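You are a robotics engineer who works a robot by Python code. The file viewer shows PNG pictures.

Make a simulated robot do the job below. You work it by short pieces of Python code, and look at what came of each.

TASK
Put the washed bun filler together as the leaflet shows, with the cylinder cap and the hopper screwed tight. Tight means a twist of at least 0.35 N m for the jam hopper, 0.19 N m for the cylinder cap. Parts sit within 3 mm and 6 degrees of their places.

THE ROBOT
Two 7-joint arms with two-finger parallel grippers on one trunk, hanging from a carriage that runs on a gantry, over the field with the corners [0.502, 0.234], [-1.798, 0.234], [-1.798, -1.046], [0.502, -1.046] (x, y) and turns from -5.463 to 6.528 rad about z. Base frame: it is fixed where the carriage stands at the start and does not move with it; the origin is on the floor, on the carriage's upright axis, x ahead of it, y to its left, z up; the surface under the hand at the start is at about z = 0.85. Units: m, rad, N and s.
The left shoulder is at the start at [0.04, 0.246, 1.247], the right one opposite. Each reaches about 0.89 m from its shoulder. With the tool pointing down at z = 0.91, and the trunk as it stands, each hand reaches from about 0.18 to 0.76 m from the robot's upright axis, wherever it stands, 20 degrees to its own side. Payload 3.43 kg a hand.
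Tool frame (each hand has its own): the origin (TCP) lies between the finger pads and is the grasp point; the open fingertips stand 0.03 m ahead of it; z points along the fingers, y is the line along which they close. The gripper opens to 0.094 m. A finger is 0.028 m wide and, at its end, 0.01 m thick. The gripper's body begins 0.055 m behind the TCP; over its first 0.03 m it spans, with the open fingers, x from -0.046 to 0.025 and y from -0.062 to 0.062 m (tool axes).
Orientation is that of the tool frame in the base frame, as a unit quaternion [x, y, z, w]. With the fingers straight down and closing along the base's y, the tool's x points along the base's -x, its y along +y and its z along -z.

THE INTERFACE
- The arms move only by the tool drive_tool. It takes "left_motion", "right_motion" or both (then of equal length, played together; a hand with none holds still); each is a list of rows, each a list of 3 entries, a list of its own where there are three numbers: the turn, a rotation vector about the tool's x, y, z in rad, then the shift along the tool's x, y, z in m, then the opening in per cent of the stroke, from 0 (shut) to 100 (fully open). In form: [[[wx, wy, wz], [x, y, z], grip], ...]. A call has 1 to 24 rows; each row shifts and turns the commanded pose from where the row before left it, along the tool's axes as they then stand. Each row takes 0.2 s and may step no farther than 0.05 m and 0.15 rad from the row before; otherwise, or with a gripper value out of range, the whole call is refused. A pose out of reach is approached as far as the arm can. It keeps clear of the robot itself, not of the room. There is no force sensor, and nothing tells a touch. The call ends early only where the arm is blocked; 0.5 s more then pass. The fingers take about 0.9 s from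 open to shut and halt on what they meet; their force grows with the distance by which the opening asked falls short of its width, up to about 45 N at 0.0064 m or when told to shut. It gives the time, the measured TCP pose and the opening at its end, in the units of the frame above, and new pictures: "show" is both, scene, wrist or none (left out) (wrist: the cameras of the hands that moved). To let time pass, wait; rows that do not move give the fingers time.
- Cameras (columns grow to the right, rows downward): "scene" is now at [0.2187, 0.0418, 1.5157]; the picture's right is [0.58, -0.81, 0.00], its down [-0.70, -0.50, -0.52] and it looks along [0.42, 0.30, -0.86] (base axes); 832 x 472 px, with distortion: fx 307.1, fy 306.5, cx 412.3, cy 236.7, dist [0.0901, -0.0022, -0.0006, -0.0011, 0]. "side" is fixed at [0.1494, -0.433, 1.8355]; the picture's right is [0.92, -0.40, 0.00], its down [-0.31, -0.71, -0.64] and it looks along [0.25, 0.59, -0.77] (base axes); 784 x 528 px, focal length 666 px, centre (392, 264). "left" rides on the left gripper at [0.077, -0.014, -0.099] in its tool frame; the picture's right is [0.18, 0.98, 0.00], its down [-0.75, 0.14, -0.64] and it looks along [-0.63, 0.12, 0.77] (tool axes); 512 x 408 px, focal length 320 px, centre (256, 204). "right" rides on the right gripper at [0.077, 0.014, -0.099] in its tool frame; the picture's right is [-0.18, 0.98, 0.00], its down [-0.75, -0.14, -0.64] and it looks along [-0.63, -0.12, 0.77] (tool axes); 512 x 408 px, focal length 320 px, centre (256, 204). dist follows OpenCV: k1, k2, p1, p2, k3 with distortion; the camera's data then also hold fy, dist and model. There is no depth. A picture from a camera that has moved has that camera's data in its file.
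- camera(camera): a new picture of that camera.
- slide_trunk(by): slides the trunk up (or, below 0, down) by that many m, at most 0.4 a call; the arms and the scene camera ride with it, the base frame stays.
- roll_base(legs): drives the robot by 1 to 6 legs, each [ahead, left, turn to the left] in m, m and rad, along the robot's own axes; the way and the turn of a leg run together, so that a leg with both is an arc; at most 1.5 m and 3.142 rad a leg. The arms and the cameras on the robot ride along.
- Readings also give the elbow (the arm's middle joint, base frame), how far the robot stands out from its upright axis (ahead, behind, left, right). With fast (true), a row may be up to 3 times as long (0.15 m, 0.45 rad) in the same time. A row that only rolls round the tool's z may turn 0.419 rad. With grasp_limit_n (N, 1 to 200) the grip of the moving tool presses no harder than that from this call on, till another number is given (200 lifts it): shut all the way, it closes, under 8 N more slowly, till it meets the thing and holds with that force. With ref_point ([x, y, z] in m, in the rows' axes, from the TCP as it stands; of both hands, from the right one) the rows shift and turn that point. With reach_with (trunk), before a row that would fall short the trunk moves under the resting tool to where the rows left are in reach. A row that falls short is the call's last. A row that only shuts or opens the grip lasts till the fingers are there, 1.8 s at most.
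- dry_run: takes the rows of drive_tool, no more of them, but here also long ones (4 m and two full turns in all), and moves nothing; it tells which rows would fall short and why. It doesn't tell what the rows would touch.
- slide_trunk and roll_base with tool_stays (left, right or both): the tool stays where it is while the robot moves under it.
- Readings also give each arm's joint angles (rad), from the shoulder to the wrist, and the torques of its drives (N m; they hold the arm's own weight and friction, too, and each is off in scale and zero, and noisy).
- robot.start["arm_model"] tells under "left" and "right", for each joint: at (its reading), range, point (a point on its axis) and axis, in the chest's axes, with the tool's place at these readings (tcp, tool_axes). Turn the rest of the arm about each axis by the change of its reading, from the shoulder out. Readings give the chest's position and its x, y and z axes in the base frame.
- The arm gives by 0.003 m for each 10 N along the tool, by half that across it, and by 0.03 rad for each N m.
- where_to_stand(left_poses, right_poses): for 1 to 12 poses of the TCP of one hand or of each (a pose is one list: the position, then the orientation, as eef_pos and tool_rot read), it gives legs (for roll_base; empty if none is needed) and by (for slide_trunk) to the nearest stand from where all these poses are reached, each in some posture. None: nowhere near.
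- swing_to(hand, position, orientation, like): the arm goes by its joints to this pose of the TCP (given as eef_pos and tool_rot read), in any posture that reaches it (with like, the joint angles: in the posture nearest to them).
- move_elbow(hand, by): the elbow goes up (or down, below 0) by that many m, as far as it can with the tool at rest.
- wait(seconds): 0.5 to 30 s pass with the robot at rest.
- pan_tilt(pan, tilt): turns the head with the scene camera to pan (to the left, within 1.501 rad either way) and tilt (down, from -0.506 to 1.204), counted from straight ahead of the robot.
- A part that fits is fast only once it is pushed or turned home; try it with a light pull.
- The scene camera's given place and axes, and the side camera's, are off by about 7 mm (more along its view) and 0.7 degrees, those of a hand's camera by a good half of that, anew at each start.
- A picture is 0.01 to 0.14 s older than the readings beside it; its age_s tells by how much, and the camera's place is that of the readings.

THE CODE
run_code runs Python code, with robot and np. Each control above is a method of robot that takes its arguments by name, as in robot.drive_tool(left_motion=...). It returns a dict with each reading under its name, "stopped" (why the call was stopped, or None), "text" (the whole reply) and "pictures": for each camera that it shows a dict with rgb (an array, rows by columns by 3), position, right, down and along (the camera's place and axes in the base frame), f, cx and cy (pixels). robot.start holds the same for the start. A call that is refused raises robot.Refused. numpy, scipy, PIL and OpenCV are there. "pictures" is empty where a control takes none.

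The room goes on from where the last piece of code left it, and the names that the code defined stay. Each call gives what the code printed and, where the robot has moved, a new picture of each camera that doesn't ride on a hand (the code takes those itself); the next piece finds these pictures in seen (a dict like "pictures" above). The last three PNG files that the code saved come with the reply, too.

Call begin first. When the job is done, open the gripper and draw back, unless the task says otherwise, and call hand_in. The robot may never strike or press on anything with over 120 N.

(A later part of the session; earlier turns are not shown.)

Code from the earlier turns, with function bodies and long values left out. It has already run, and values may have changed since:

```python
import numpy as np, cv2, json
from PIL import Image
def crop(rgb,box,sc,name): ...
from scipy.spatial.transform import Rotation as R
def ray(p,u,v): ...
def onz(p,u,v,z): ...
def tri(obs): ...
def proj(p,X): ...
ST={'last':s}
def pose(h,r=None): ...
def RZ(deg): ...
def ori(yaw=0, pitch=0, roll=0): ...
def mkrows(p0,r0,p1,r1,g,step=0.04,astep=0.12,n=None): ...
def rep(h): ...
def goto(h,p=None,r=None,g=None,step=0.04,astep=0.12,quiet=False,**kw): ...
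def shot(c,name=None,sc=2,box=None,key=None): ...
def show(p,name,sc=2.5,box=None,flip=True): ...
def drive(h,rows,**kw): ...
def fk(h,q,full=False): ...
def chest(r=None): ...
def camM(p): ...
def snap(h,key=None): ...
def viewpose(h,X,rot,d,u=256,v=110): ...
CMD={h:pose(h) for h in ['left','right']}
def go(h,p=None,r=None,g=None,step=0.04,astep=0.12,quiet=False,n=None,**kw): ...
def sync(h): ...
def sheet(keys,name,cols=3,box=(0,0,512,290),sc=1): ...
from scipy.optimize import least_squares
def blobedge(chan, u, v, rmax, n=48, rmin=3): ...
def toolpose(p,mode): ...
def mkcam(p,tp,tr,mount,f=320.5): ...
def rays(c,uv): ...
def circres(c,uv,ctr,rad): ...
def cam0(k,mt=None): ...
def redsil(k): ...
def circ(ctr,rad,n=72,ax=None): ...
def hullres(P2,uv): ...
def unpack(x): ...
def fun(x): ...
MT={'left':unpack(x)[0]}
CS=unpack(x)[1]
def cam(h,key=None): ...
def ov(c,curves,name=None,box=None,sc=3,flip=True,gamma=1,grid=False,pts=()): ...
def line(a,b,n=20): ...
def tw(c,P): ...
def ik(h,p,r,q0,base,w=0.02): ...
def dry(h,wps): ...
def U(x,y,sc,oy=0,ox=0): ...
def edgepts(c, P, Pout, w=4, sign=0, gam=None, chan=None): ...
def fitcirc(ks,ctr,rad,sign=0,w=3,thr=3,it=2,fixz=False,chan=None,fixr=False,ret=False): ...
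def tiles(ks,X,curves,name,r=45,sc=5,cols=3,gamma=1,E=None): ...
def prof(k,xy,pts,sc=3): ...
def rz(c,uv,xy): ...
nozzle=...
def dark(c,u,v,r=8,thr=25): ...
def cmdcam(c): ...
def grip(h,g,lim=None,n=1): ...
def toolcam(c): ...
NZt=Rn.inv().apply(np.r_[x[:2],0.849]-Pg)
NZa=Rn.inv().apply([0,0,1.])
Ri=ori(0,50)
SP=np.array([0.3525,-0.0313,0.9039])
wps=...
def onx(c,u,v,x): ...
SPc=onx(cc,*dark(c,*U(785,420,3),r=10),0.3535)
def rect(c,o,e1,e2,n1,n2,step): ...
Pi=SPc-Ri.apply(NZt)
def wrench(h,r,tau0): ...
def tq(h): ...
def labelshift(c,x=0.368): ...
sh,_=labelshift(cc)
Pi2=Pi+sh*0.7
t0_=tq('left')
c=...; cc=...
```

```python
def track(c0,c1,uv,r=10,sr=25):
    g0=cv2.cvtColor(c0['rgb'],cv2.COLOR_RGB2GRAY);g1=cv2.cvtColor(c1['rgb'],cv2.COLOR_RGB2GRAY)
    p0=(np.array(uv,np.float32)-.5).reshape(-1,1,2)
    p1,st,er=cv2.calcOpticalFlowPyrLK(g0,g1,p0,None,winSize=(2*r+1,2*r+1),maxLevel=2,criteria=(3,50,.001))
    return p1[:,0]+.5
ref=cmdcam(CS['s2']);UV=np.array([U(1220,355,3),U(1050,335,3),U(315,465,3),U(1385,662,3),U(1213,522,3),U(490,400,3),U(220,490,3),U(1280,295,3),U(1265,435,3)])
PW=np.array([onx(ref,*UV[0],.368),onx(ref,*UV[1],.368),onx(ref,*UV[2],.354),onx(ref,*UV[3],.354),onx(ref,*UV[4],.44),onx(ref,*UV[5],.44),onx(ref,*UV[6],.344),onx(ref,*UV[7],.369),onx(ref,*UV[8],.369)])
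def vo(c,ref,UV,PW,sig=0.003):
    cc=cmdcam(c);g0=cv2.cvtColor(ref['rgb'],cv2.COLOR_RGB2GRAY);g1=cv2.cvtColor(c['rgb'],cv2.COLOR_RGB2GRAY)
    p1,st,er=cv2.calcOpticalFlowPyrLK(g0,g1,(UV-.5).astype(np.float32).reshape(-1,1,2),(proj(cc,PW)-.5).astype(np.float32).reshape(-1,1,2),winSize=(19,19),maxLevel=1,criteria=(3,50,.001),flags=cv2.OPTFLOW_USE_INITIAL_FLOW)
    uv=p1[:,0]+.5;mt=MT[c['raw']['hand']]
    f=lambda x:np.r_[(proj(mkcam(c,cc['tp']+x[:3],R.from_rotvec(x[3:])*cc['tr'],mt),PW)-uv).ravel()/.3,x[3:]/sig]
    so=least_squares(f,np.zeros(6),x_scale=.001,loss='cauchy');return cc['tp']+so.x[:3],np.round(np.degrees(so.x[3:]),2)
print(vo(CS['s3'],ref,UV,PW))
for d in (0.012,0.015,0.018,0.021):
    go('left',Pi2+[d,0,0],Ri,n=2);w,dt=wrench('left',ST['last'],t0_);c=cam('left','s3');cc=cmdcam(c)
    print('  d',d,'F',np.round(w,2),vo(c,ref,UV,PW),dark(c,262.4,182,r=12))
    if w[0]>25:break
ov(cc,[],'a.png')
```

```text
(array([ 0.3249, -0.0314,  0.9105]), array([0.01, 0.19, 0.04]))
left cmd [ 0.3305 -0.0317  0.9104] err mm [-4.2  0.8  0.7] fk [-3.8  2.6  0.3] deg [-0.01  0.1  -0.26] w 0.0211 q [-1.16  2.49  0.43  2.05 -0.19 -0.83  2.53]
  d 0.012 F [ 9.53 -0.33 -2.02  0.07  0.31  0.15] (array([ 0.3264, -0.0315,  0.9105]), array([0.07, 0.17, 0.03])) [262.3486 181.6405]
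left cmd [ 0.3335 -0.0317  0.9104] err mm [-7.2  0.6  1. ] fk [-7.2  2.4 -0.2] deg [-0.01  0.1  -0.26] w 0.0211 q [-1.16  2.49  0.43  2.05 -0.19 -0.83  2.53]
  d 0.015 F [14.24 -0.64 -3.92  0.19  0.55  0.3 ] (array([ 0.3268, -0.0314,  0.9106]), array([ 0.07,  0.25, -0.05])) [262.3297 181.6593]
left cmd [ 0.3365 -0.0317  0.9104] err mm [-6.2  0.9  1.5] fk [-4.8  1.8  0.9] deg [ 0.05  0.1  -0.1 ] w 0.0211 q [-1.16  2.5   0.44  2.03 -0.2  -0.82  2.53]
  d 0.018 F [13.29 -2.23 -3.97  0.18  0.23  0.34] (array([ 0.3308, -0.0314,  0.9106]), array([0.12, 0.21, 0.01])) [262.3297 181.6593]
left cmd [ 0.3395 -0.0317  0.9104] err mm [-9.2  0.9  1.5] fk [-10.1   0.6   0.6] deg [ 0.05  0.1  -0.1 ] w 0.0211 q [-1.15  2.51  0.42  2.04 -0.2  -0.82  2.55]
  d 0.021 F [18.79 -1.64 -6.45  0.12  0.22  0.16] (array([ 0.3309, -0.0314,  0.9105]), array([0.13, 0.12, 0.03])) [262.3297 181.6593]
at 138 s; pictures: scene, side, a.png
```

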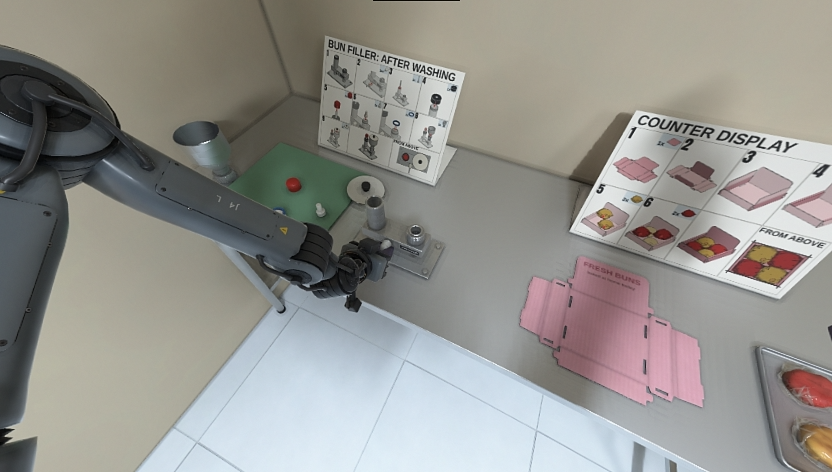

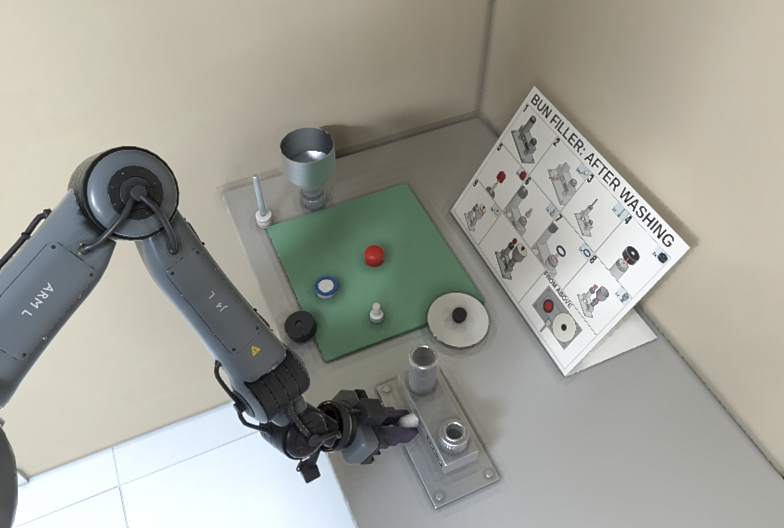

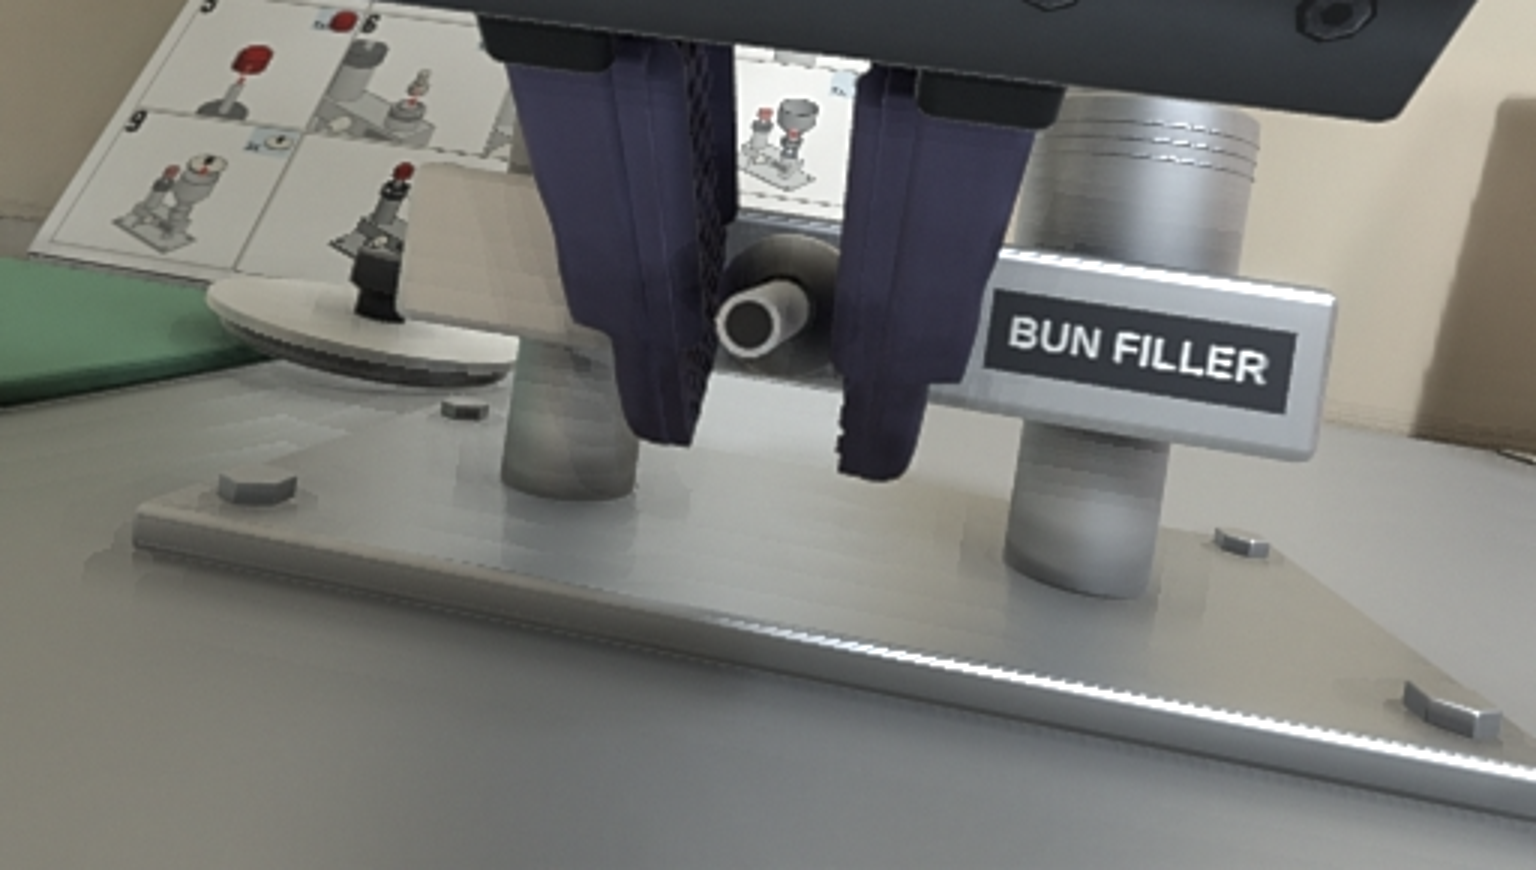

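```python
for d in (0.024,0.027,0.0125,0.0095,0.0125):
    go('left',Pi2+[d,0,0],Ri,n=2);w,dt=wrench('left',ST['last'],t0_);c=cam('left','s3');cc=cmdcam(c)
    print('  d',d,'F',np.round(w,2),vo(c,ref,UV,PW),dark(c,262.4,182,r=12))
grip('left',50,n=2)
go('left',Pi2+[-0.03,0,0.05],Ri,step=0.015)
cam('left','s4')
go('left',[0.33,-0.0,1.06],ori(0,10))
go('left',[0.35,-0.01,1.06],ori(-90,0),g=100)
c=cam('left','s5');ov(CS['s4'],[],'a.png');ov(c,nozzle(np.array([0.3655,-0.0313,0.9035]),[-1,0,0]),'b.png')
```

```text
left cmd [ 0.3425 -0.0317  0.9104] err mm [-12.2   0.9   1.5] fk [-12.1   1.7  -0.4] deg [-0.01  0.2  -0.26] w 0.0211 q [-1.15  2.51  0.42  2.03 -0.2  -0.81  2.55]
  d 0.024 F [22.95 -0.27 -7.41 -0.1   0.42 -0.26] (array([ 0.331 , -0.0315,  0.9106]), array([0.09, 0.26, 0.05])) [262.3634 181.6366]
left cmd [ 0.3455 -0.0317  0.9104] err mm [-15.1   0.9   1.5] fk [-16.3   0.7  -0.1] deg [-0.06  0.46 -0.15] w 0.0211 q [-1.15  2.51  0.43  2.03 -0.2  -0.81  2.56]
  d 0.027 F [ 29.22  -3.17 -11.91   0.15   0.42   0.27] (array([ 0.331 , -0.0316,  0.9105]), array([0.04, 0.31, 0.11])) [262.3634 181.3634]
left cmd [ 0.331  -0.0317  0.9104] err mm [-0.7  0.9  1.5] fk [-1.2  0.1  1.5] deg [-0.06  0.31 -0.15] w 0.0211 q [-1.15  2.5   0.42  2.04 -0.2  -0.82  2.55]
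  d 0.0125 F [ 4.06 -1.09  2.64  0.06 -0.    0.05] (array([ 0.331 , -0.0317,  0.9104]), array([0.01, 0.2 , 0.16])) [262.3118 181.1774]
left cmd [ 0.328  -0.0317  0.9104] err mm [2.3 0.9 1.5] fk [1.5 0.4 1. ] deg [0.   0.31 0.  ] w 0.0211 q [-1.15  2.5   0.42  2.04 -0.2  -0.82  2.55]
  d 0.0095 F [-3.35 -2.05  8.07  0.27  0.08  0.42] (array([ 0.331 , -0.0316,  0.9105]), array([0.05, 0.27, 0.13])) [262.4011 181.3462]
left cmd [ 0.331  -0.0317  0.9104] err mm [-0.7  0.9  1.5] fk [-0.9  0.9  0. ] deg [0.   0.31 0.  ] w 0.0211 q [-1.15  2.5   0.43  2.04 -0.2  -0.82  2.55]
  d 0.0125 F [ 4.2  -1.41  5.06  0.08  0.37 -0.04] (array([ 0.3311, -0.0315,  0.9106]), array([0.1 , 0.28, 0.13])) [262.3387 181.2419]
grip left 0.0471 tq [18.65, 3.76, 5.65, -1.36, 0.84, -0.63, -0.12]
left cmd [ 0.2885 -0.0317  0.9604] err mm [-0.4  2.  -0.1] fk [-0.2  2.1  0.6] deg [-0.06  0.31 -0.15] w 0.0471 q [-1.02  2.35  0.48  2.24 -0.38 -0.87  2.56]
left cmd [ 0.33 -0.    1.06] err mm [1.7 1.2 2.9] fk [0.2 0.9 2.1] deg [ 0.01  0.24 -0.11] w 0.0471 q [-0.86  2.48  0.74  1.75 -1.04  0.33  2.57]
left cmd [ 0.35 -0.01  1.06] err mm [-0.5  1.3  1.6] fk [-0.6  1.6  2.5] deg [0.   0.   0.16] w 0.0941 q [-1.06  2.56  0.96  1.45 -1.31  0.46  0.81]
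at 148 s; pictures: scene, side, a.png, b.png
```

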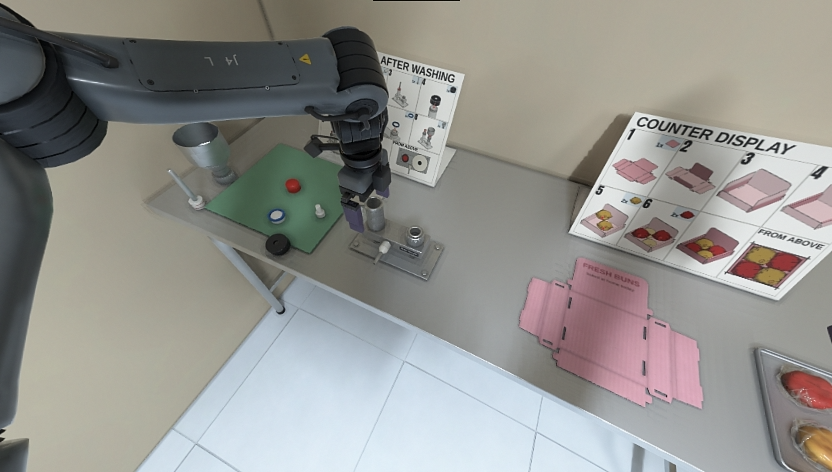

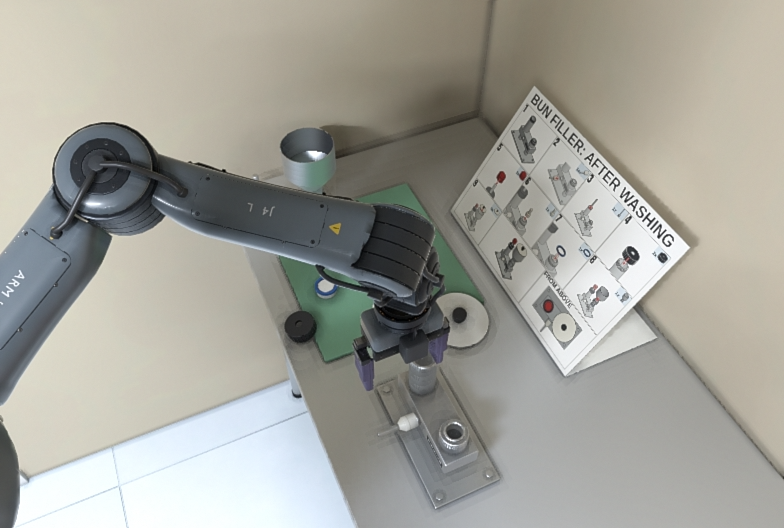

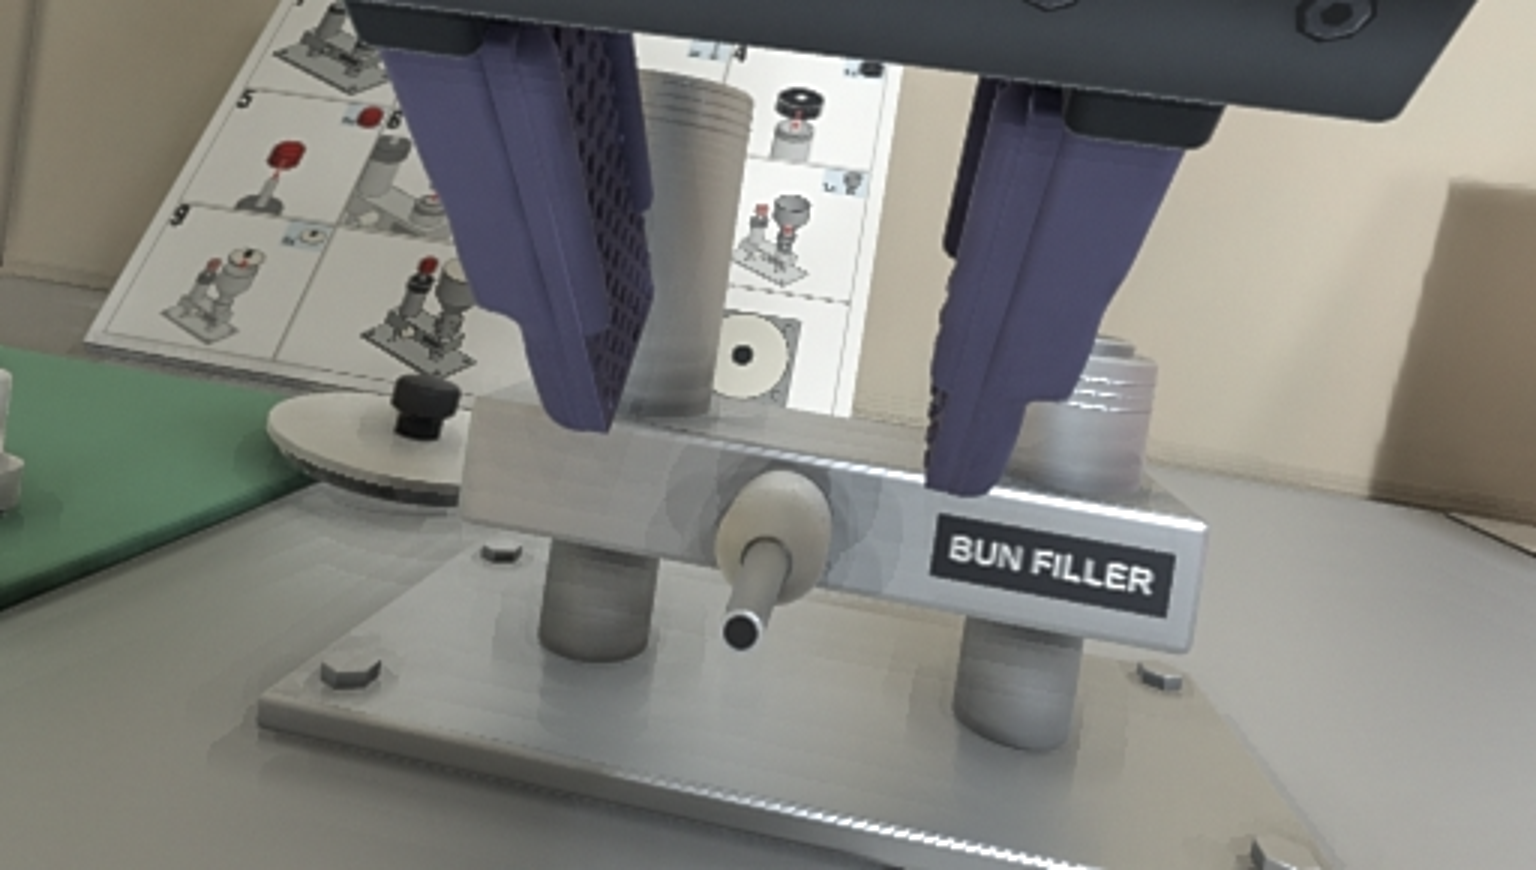

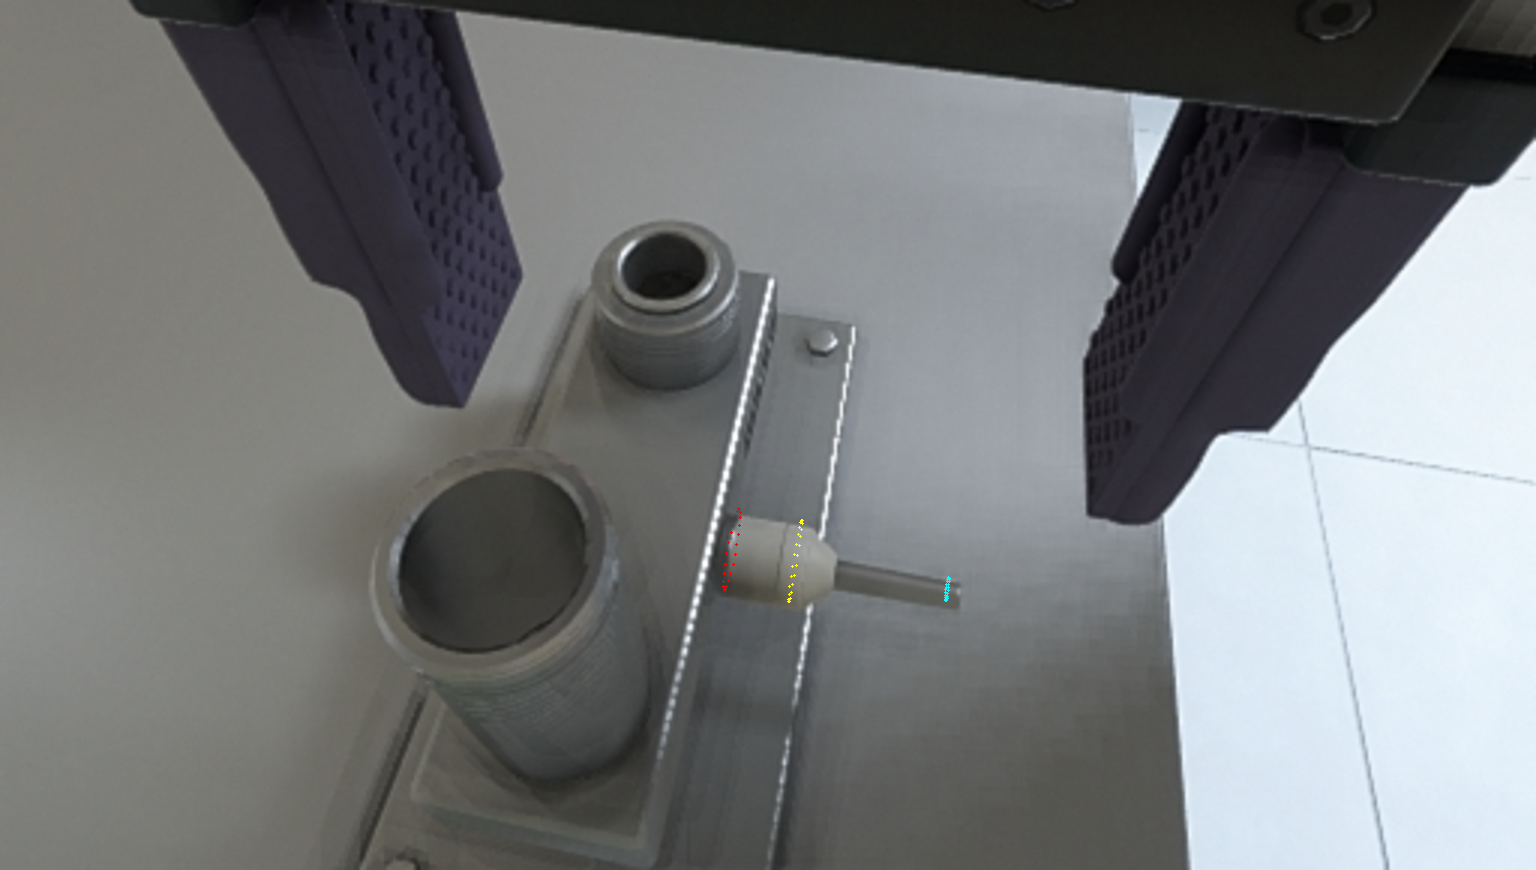

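```python
def sync(h):
    L=ST['last'];pm,rm=pose(h);c,C=chest();pf,Tf=fk(h,L[h+'_joint angles'])
    CMD[h]=((pm+C@pf+c)/2,R.from_quat([rm.as_quat(),R.from_matrix(C@Tf).as_quat()]).mean())
def base(x,y):
    bx,by,th=ST['last']['robot x, y, heading'];c,_=chest()
    d=np.array([x-c[0],y-c[1]])
    r=robot.roll_base(legs=[[float(d[0]),float(d[1]),0]]);ST['last']=r
    if r['stopped']:print('STOPPED',r['stopped'],r['text'])
    old={h:CMD[h][1] for h in CMD}
    sync('left');sync('right')
    for h in CMD:
        if (old[h]*CMD[h][1].inv()).magnitude()<0.012: CMD[h]=(CMD[h][0],old[h])
    print('base',r['chest position'],r['chest axes'][0],'left',CMD['left'][0],'elbow',r['left_elbow'])
tiles(['s5'],np.array([0.35,-0.0313,0.9035]),[],'b.png',r=50,sc=8,cols=1,gamma=.7)
go('left',[0.28,0.10,1.10],ori(-90,0))
base(-0.17,-0.05)
PS=np.array([0.285,0.509,0.85])
t=dry('left',[([0.285,0.47,1.08],ori(-180+45,0))]);print(t)
go('left',[0.285,0.47,1.08],ori(-90,0))
def piston(b,ax=(0,0,1.)):
    ax=np.array(ax);return [circ(b+ax*z,r,n,ax) for z,r,n in[(0,.016,30),(.022,.016,30),(.128,.005,12)]]
c=cam('left','q1');ov(c,piston(PS),'a.png')
```

```text
left cmd [0.28 0.1  1.1 ] err mm [ 1.2 -0.7  2.6] fk [0.5 0.  1.6] deg [-0.16 -0.16  0.16] w 0.0941 q [-0.7   2.34  0.63  1.7  -1.26  0.52  0.7 ]
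base [-0.1686, -0.0512, 1.2466] [1.0, -0.0048, 0.0001] left [0.3304 0.3352 1.1018] elbow [0.0556, 0.4265, 1.4203]
every row is in reach
left cmd [0.285 0.47  1.08 ] err mm [-1.4 -1.   1.4] fk [-2.9 -0.9  1.8] deg [ 0.   -0.16  0.16] w 0.0941 q [-0.49  2.18  0.26  1.64 -1.22  0.5   0.4 ]
at 154 s; pictures: scene, side, b.png, a.png
```

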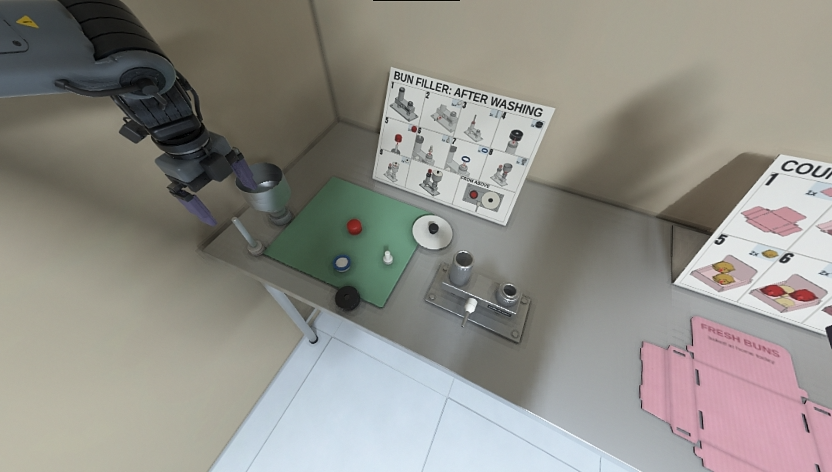

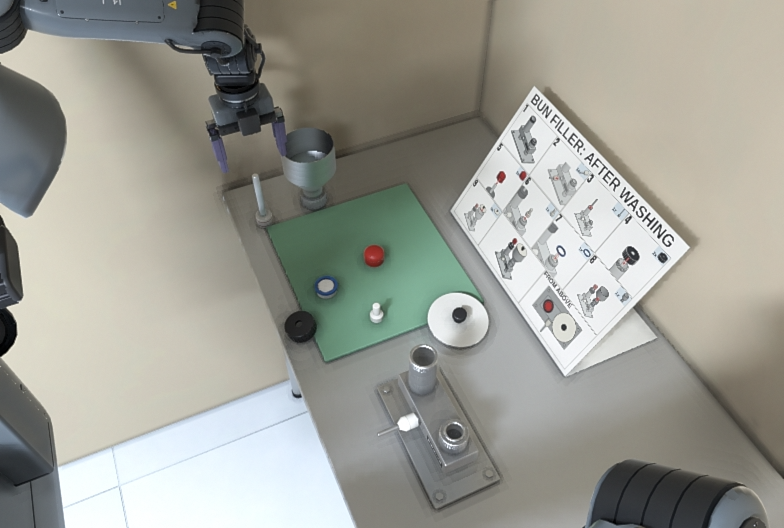

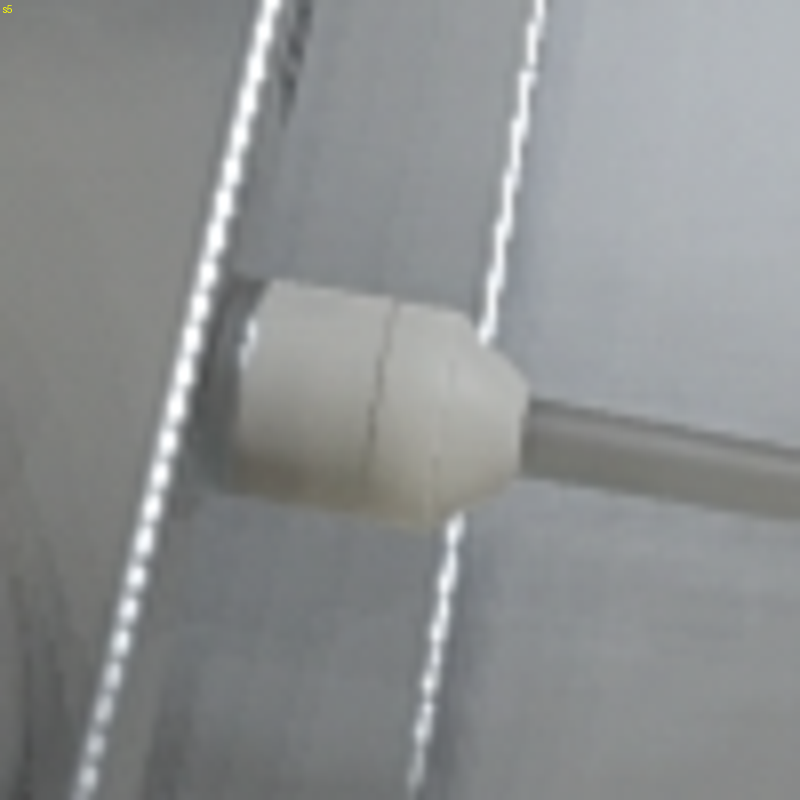

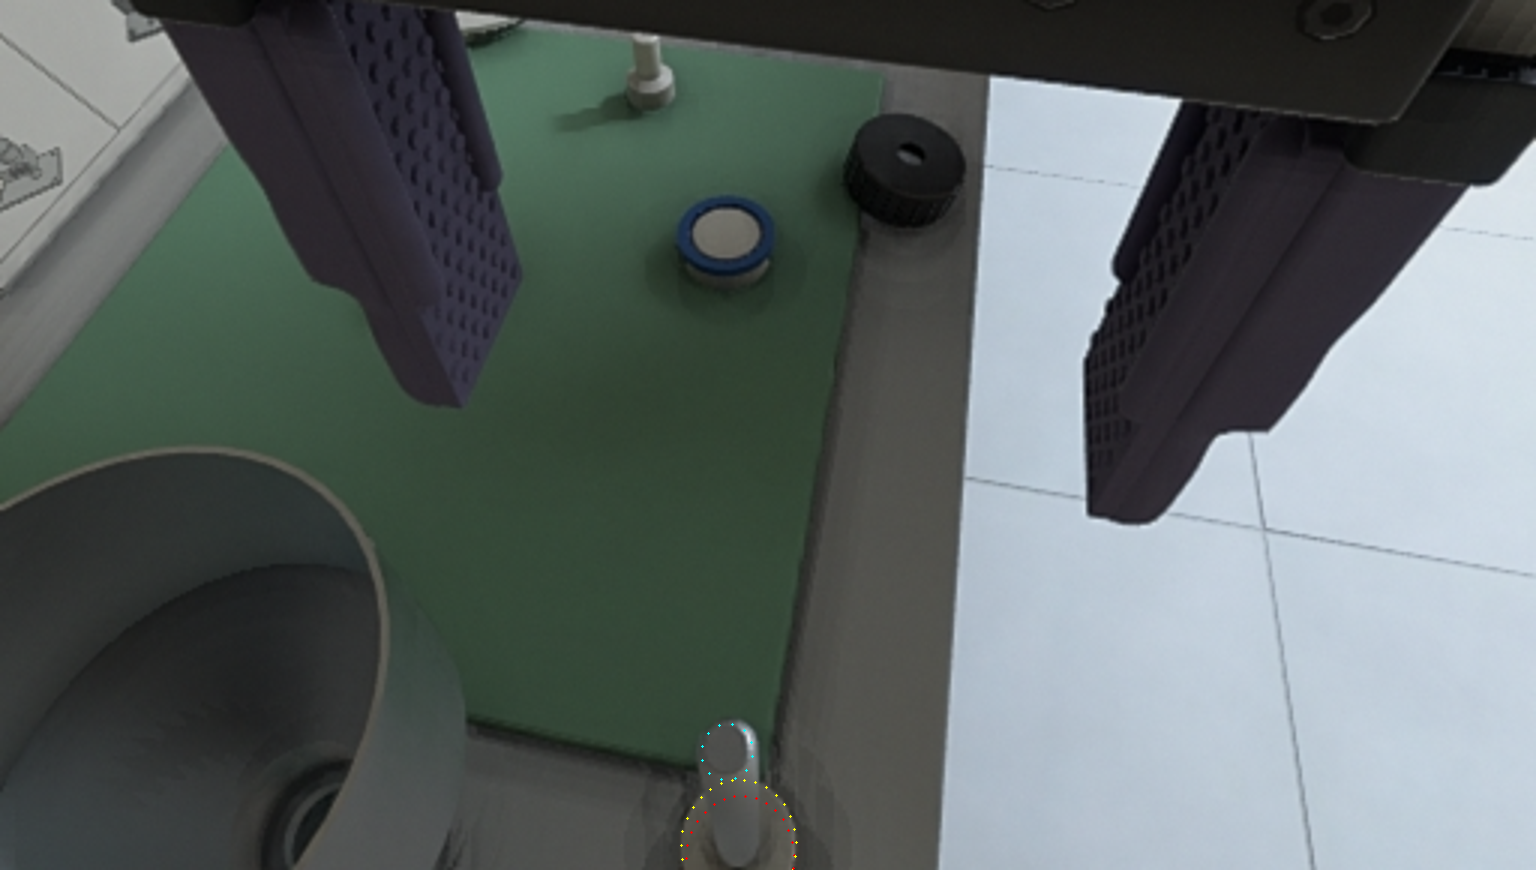

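```python
go('left',[0.275,0.47,1.08],ori(0,0),g=45)
go('left',[0.285,0.509,1.03],ori(0,0))
c=cam('left','q2');cc=cmdcam(c);CS['q2c']=cc;CS['q1c']=cmdcam(CS['q1'])
tiles(['q2c'],PS+[0,0,.07],piston(PS),'a.png',r=80,sc=6,cols=1,gamma=.8)
tiles(['q1c'],PS+[0,0,.07],piston(PS),'b.png',r=40,sc=8,cols=1,gamma=.7)
```

```text
left cmd [0.275 0.47  1.08 ] err mm [ 0.3 -2.  -0.5] fk [-1.6 -2.  -0.5] deg [ 0.11  0.   -0.11] w 0.0421 q [-0.45  2.18  0.22  1.68 -1.2   0.5   1.98]
left cmd [0.285 0.509 1.03 ] err mm [-0.4 -0.9 -0.5] fk [-1.5 -0.   0. ] deg [0.11 0.23 0.  ] w 0.0421 q [-0.59  2.15  0.2   1.55 -1.1   0.48  1.9 ]
at 158 s; pictures: scene, side, a.png, b.png
```

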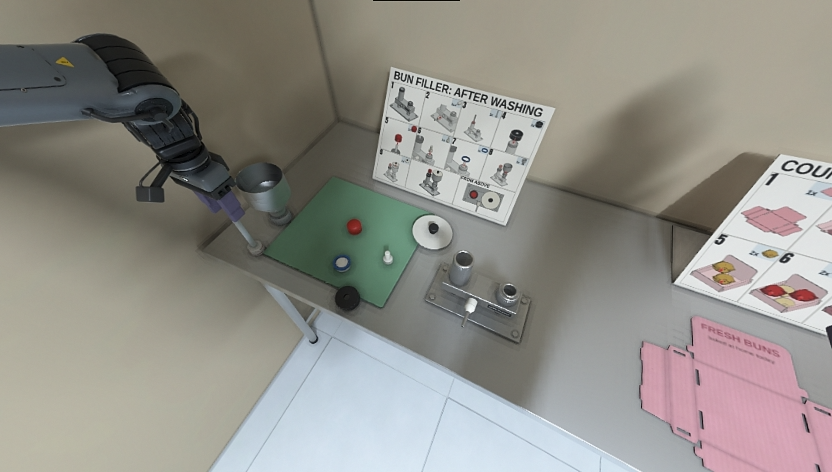

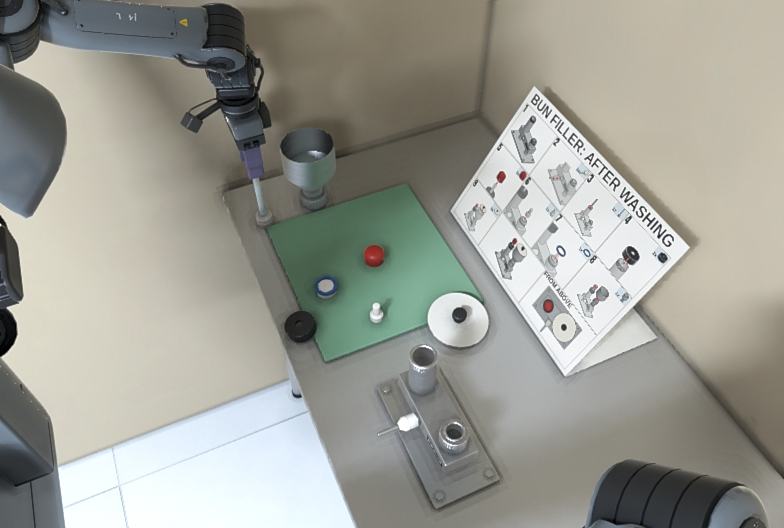

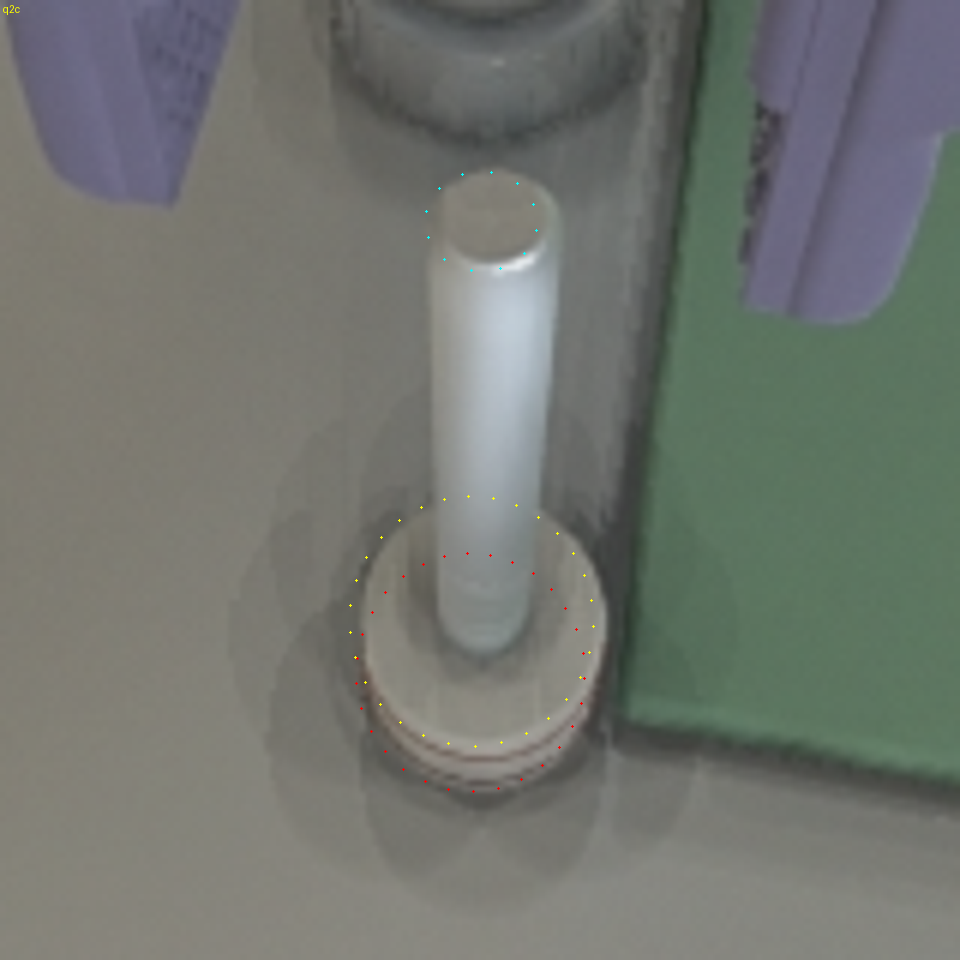

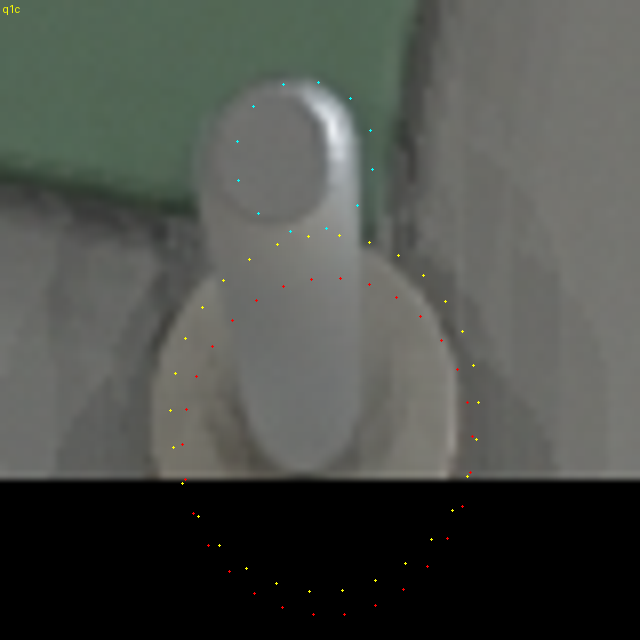

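```python
PS=np.array([0.2848,0.5076,0.85])
go('left',[PS[0],PS[1],1.02],ori(0,0),g=30)
go('left',[PS[0],PS[1],0.981],ori(0,0),step=0.015)
cam('left','q3')
grip('left',0,5);grip('left',0,40,2)
cam('left','q4');Pg=CMD['left'][0].copy()
go('left',[PS[0],PS[1],1.03],step=0.015)
cam('left','q5')
ims=[]
for k in ['q3','q4','q5']:
    c=toolcam(CS[k]);ims.append(np.array(ov(c,piston(np.array([0,0,0.131]),(0,0,-1.)),None,(190,30,310,230),4,gamma=.8)))
Image.fromarray(np.hstack(ims)).save('a.png')
```

```text
left cmd [0.2848 0.5076 1.02  ] err mm [ 0.1 -1.4  0.9] fk [-1.2 -0.6  0.6] deg [0.11 0.11 0.  ] w 0.0279 q [-0.61  2.15  0.2   1.56 -1.08  0.47  1.92]
left cmd [0.2848 0.5076 0.981 ] err mm [-0.1 -1.9  0.2] fk [-1.2 -1.2  0.5] deg [0.11 0.23 0.  ] w 0.0279 q [-0.71  2.13  0.22  1.55 -1.01  0.42  1.94]
grip left 0.0117 tq [15.65, 13.89, 6.77, -4.52, -0.05, -0.07, -0.08]
grip left 0.0113 tq [15.37, 12.94, 6.79, -4.33, -0.04, -0.01, -0.09]
left cmd [0.2848 0.5076 1.03  ] err mm [-0.7 -0.1  1.1] fk [-1.7 -1.1  1.6] deg [0.11 0.11 0.  ] w 0.0113 q [-0.59  2.15  0.2   1.56 -1.11  0.48  1.91]
at 164 s; pictures: scene, side, a.png
```

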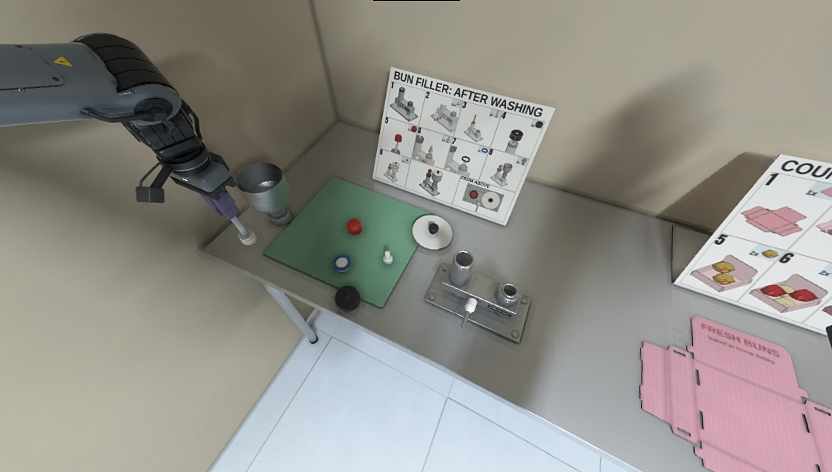

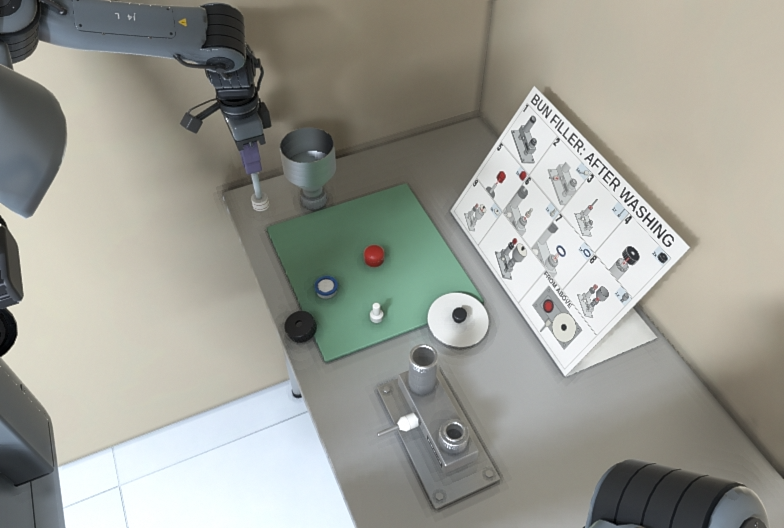

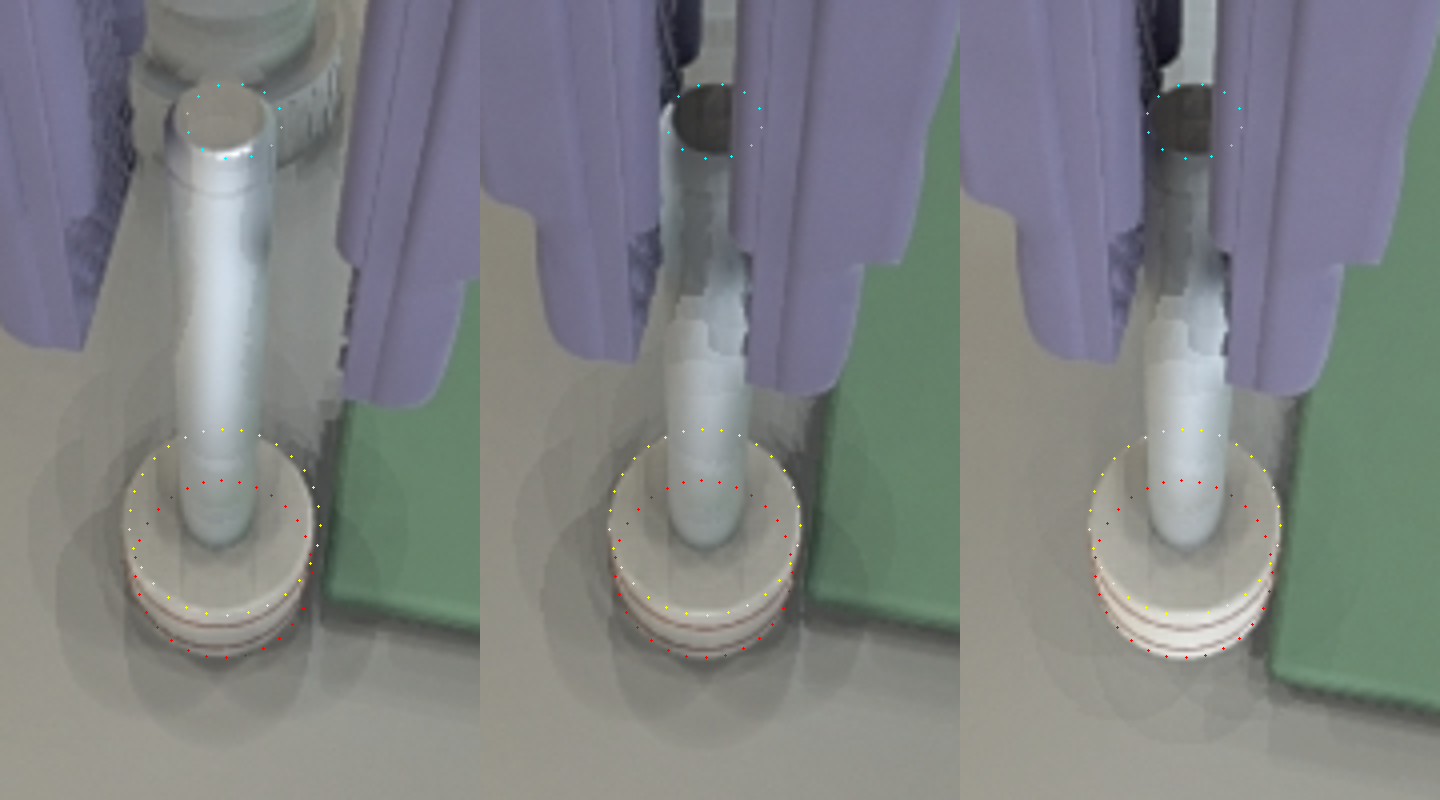

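```python
go('left',[0.285,0.44,1.10],ori(0,0))
go('left',[0.32,0.40,1.17],ori(0,0))
base(-0.13,-0.40)
CYc=np.array([0.3965,0.0145,0.9962])
go('left',[CYc[0]+0.03,CYc[1],1.145],ori(0,0))
c=cam('left','q6');CS['q6c']=cmdcam(c)
def cyl(C): return [circ(C,.0168,40),circ(C-[0,0,.001],.0215,40)]
tiles(['q6c'],CYc,cyl(CYc),'a.png',r=60,sc=8,cols=1,gamma=.8)
```

```text
left cmd [0.285 0.44  1.1  ] err mm [-1.2 -2.3  1.5] fk [-2.8 -1.8  1.1] deg [0.11 0.23 0.11] w 0.0113 q [-0.46  2.22  0.29  1.7  -1.23  0.54  2.05]
left cmd [0.32 0.4  1.17] err mm [-1.5 -1.5  0.8] fk [-1.1 -1.2  1.6] deg [0.11 0.23 0.11] w 0.0113 q [-0.49  2.41  0.39  1.57 -1.28  0.71  2.06]
base [-0.13, -0.3996, 1.245] [1.0, -0.0082, 0.0] left [0.3603 0.0482 1.1695] elbow [0.06, 0.0646, 1.4619]
left cmd [0.4265 0.0145 1.145 ] err mm [-2.8 -0.3  0.5] fk [-1.4  0.2 -1. ] deg [ 0.    0.11 -0.23] w 0.0113 q [-0.71  2.55  0.46  1.37 -1.19  0.77  2.11]
at 170 s; pictures: scene, side, a.png
```

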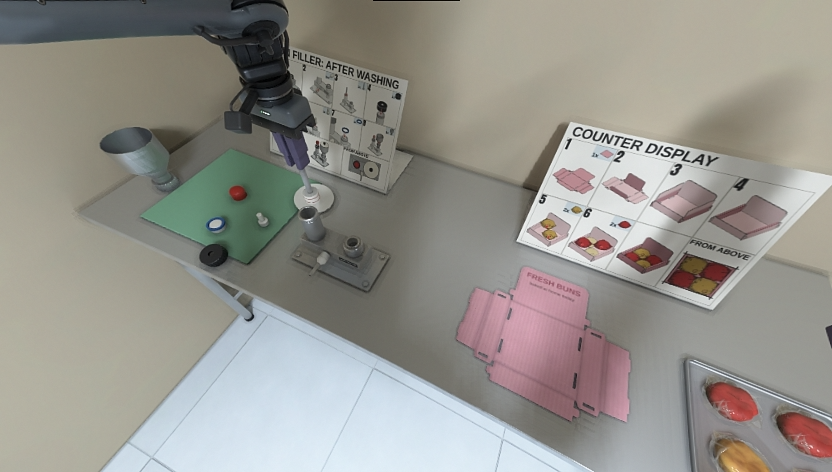

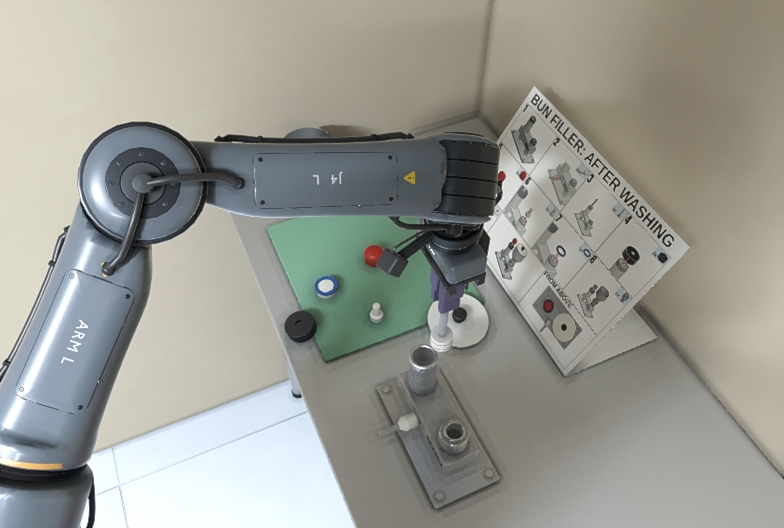

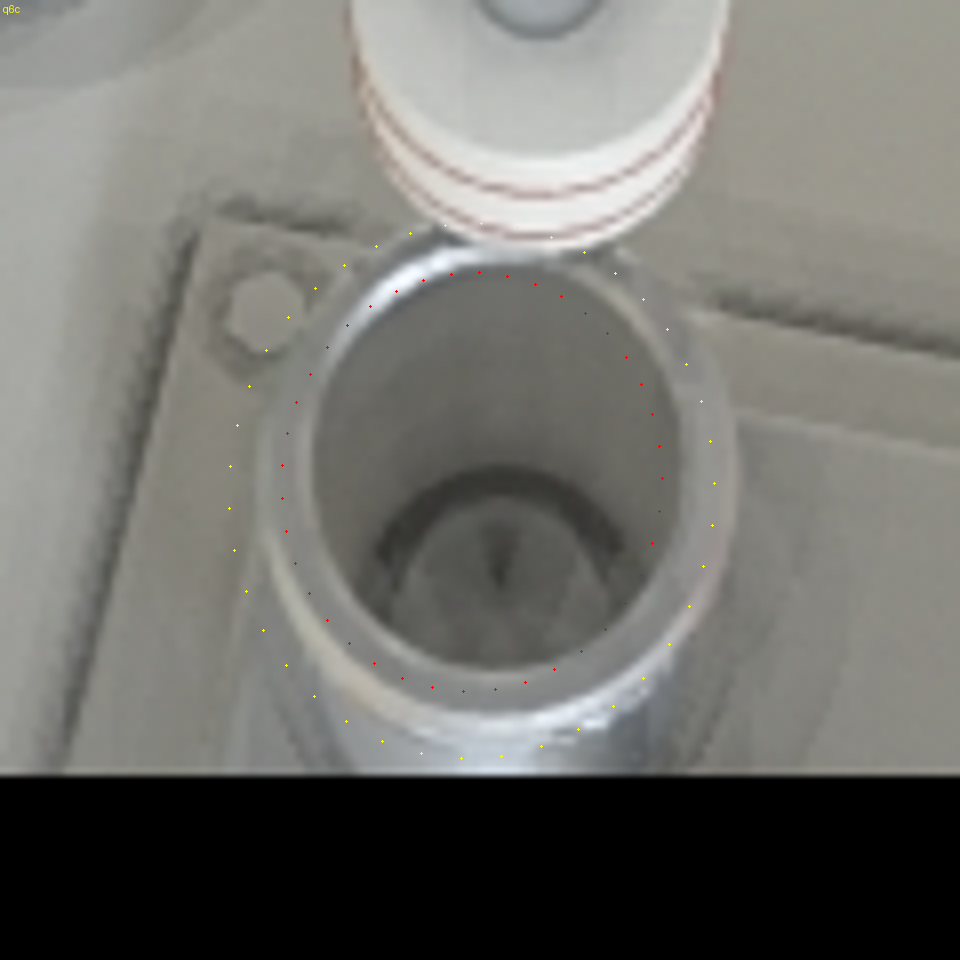

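```python
x=fitcirc(['q6c'],CYc+[0.0013,-0.0021,0],0.0162,sign=1,w=2,fixz=True)
CYk=x[:3].copy()
print(dry('left',[([CYk[0],CYk[1],1.14],ori()),([CYk[0],CYk[1],1.04],ori())]))
go('left',[CYk[0],CYk[1],1.14],ori(0,0))
c=cam('left','q7');CS['q7c']=cmdcam(c)
cc=CS['q7c']
tiles(['q7c'],CYk,cyl(CYk)+piston(tw(cc,[0,0,.131])),'a.png',r=60,sc=8,cols=1,gamma=.8)
```

```text
circle [0.3982 0.0125 0.9962 0.0165] rms 0.17 50
every row is in reach
left cmd [0.3982 0.0125 1.14  ] err mm [-2.6  2.2 -0.2] fk [-1.3  1.3 -1.8] deg [ 0.    0.11 -0.23] w 0.0113 q [-0.65  2.47  0.47  1.52 -1.2   0.7   2.15]
at 171 s; pictures: scene, side, a.png
```

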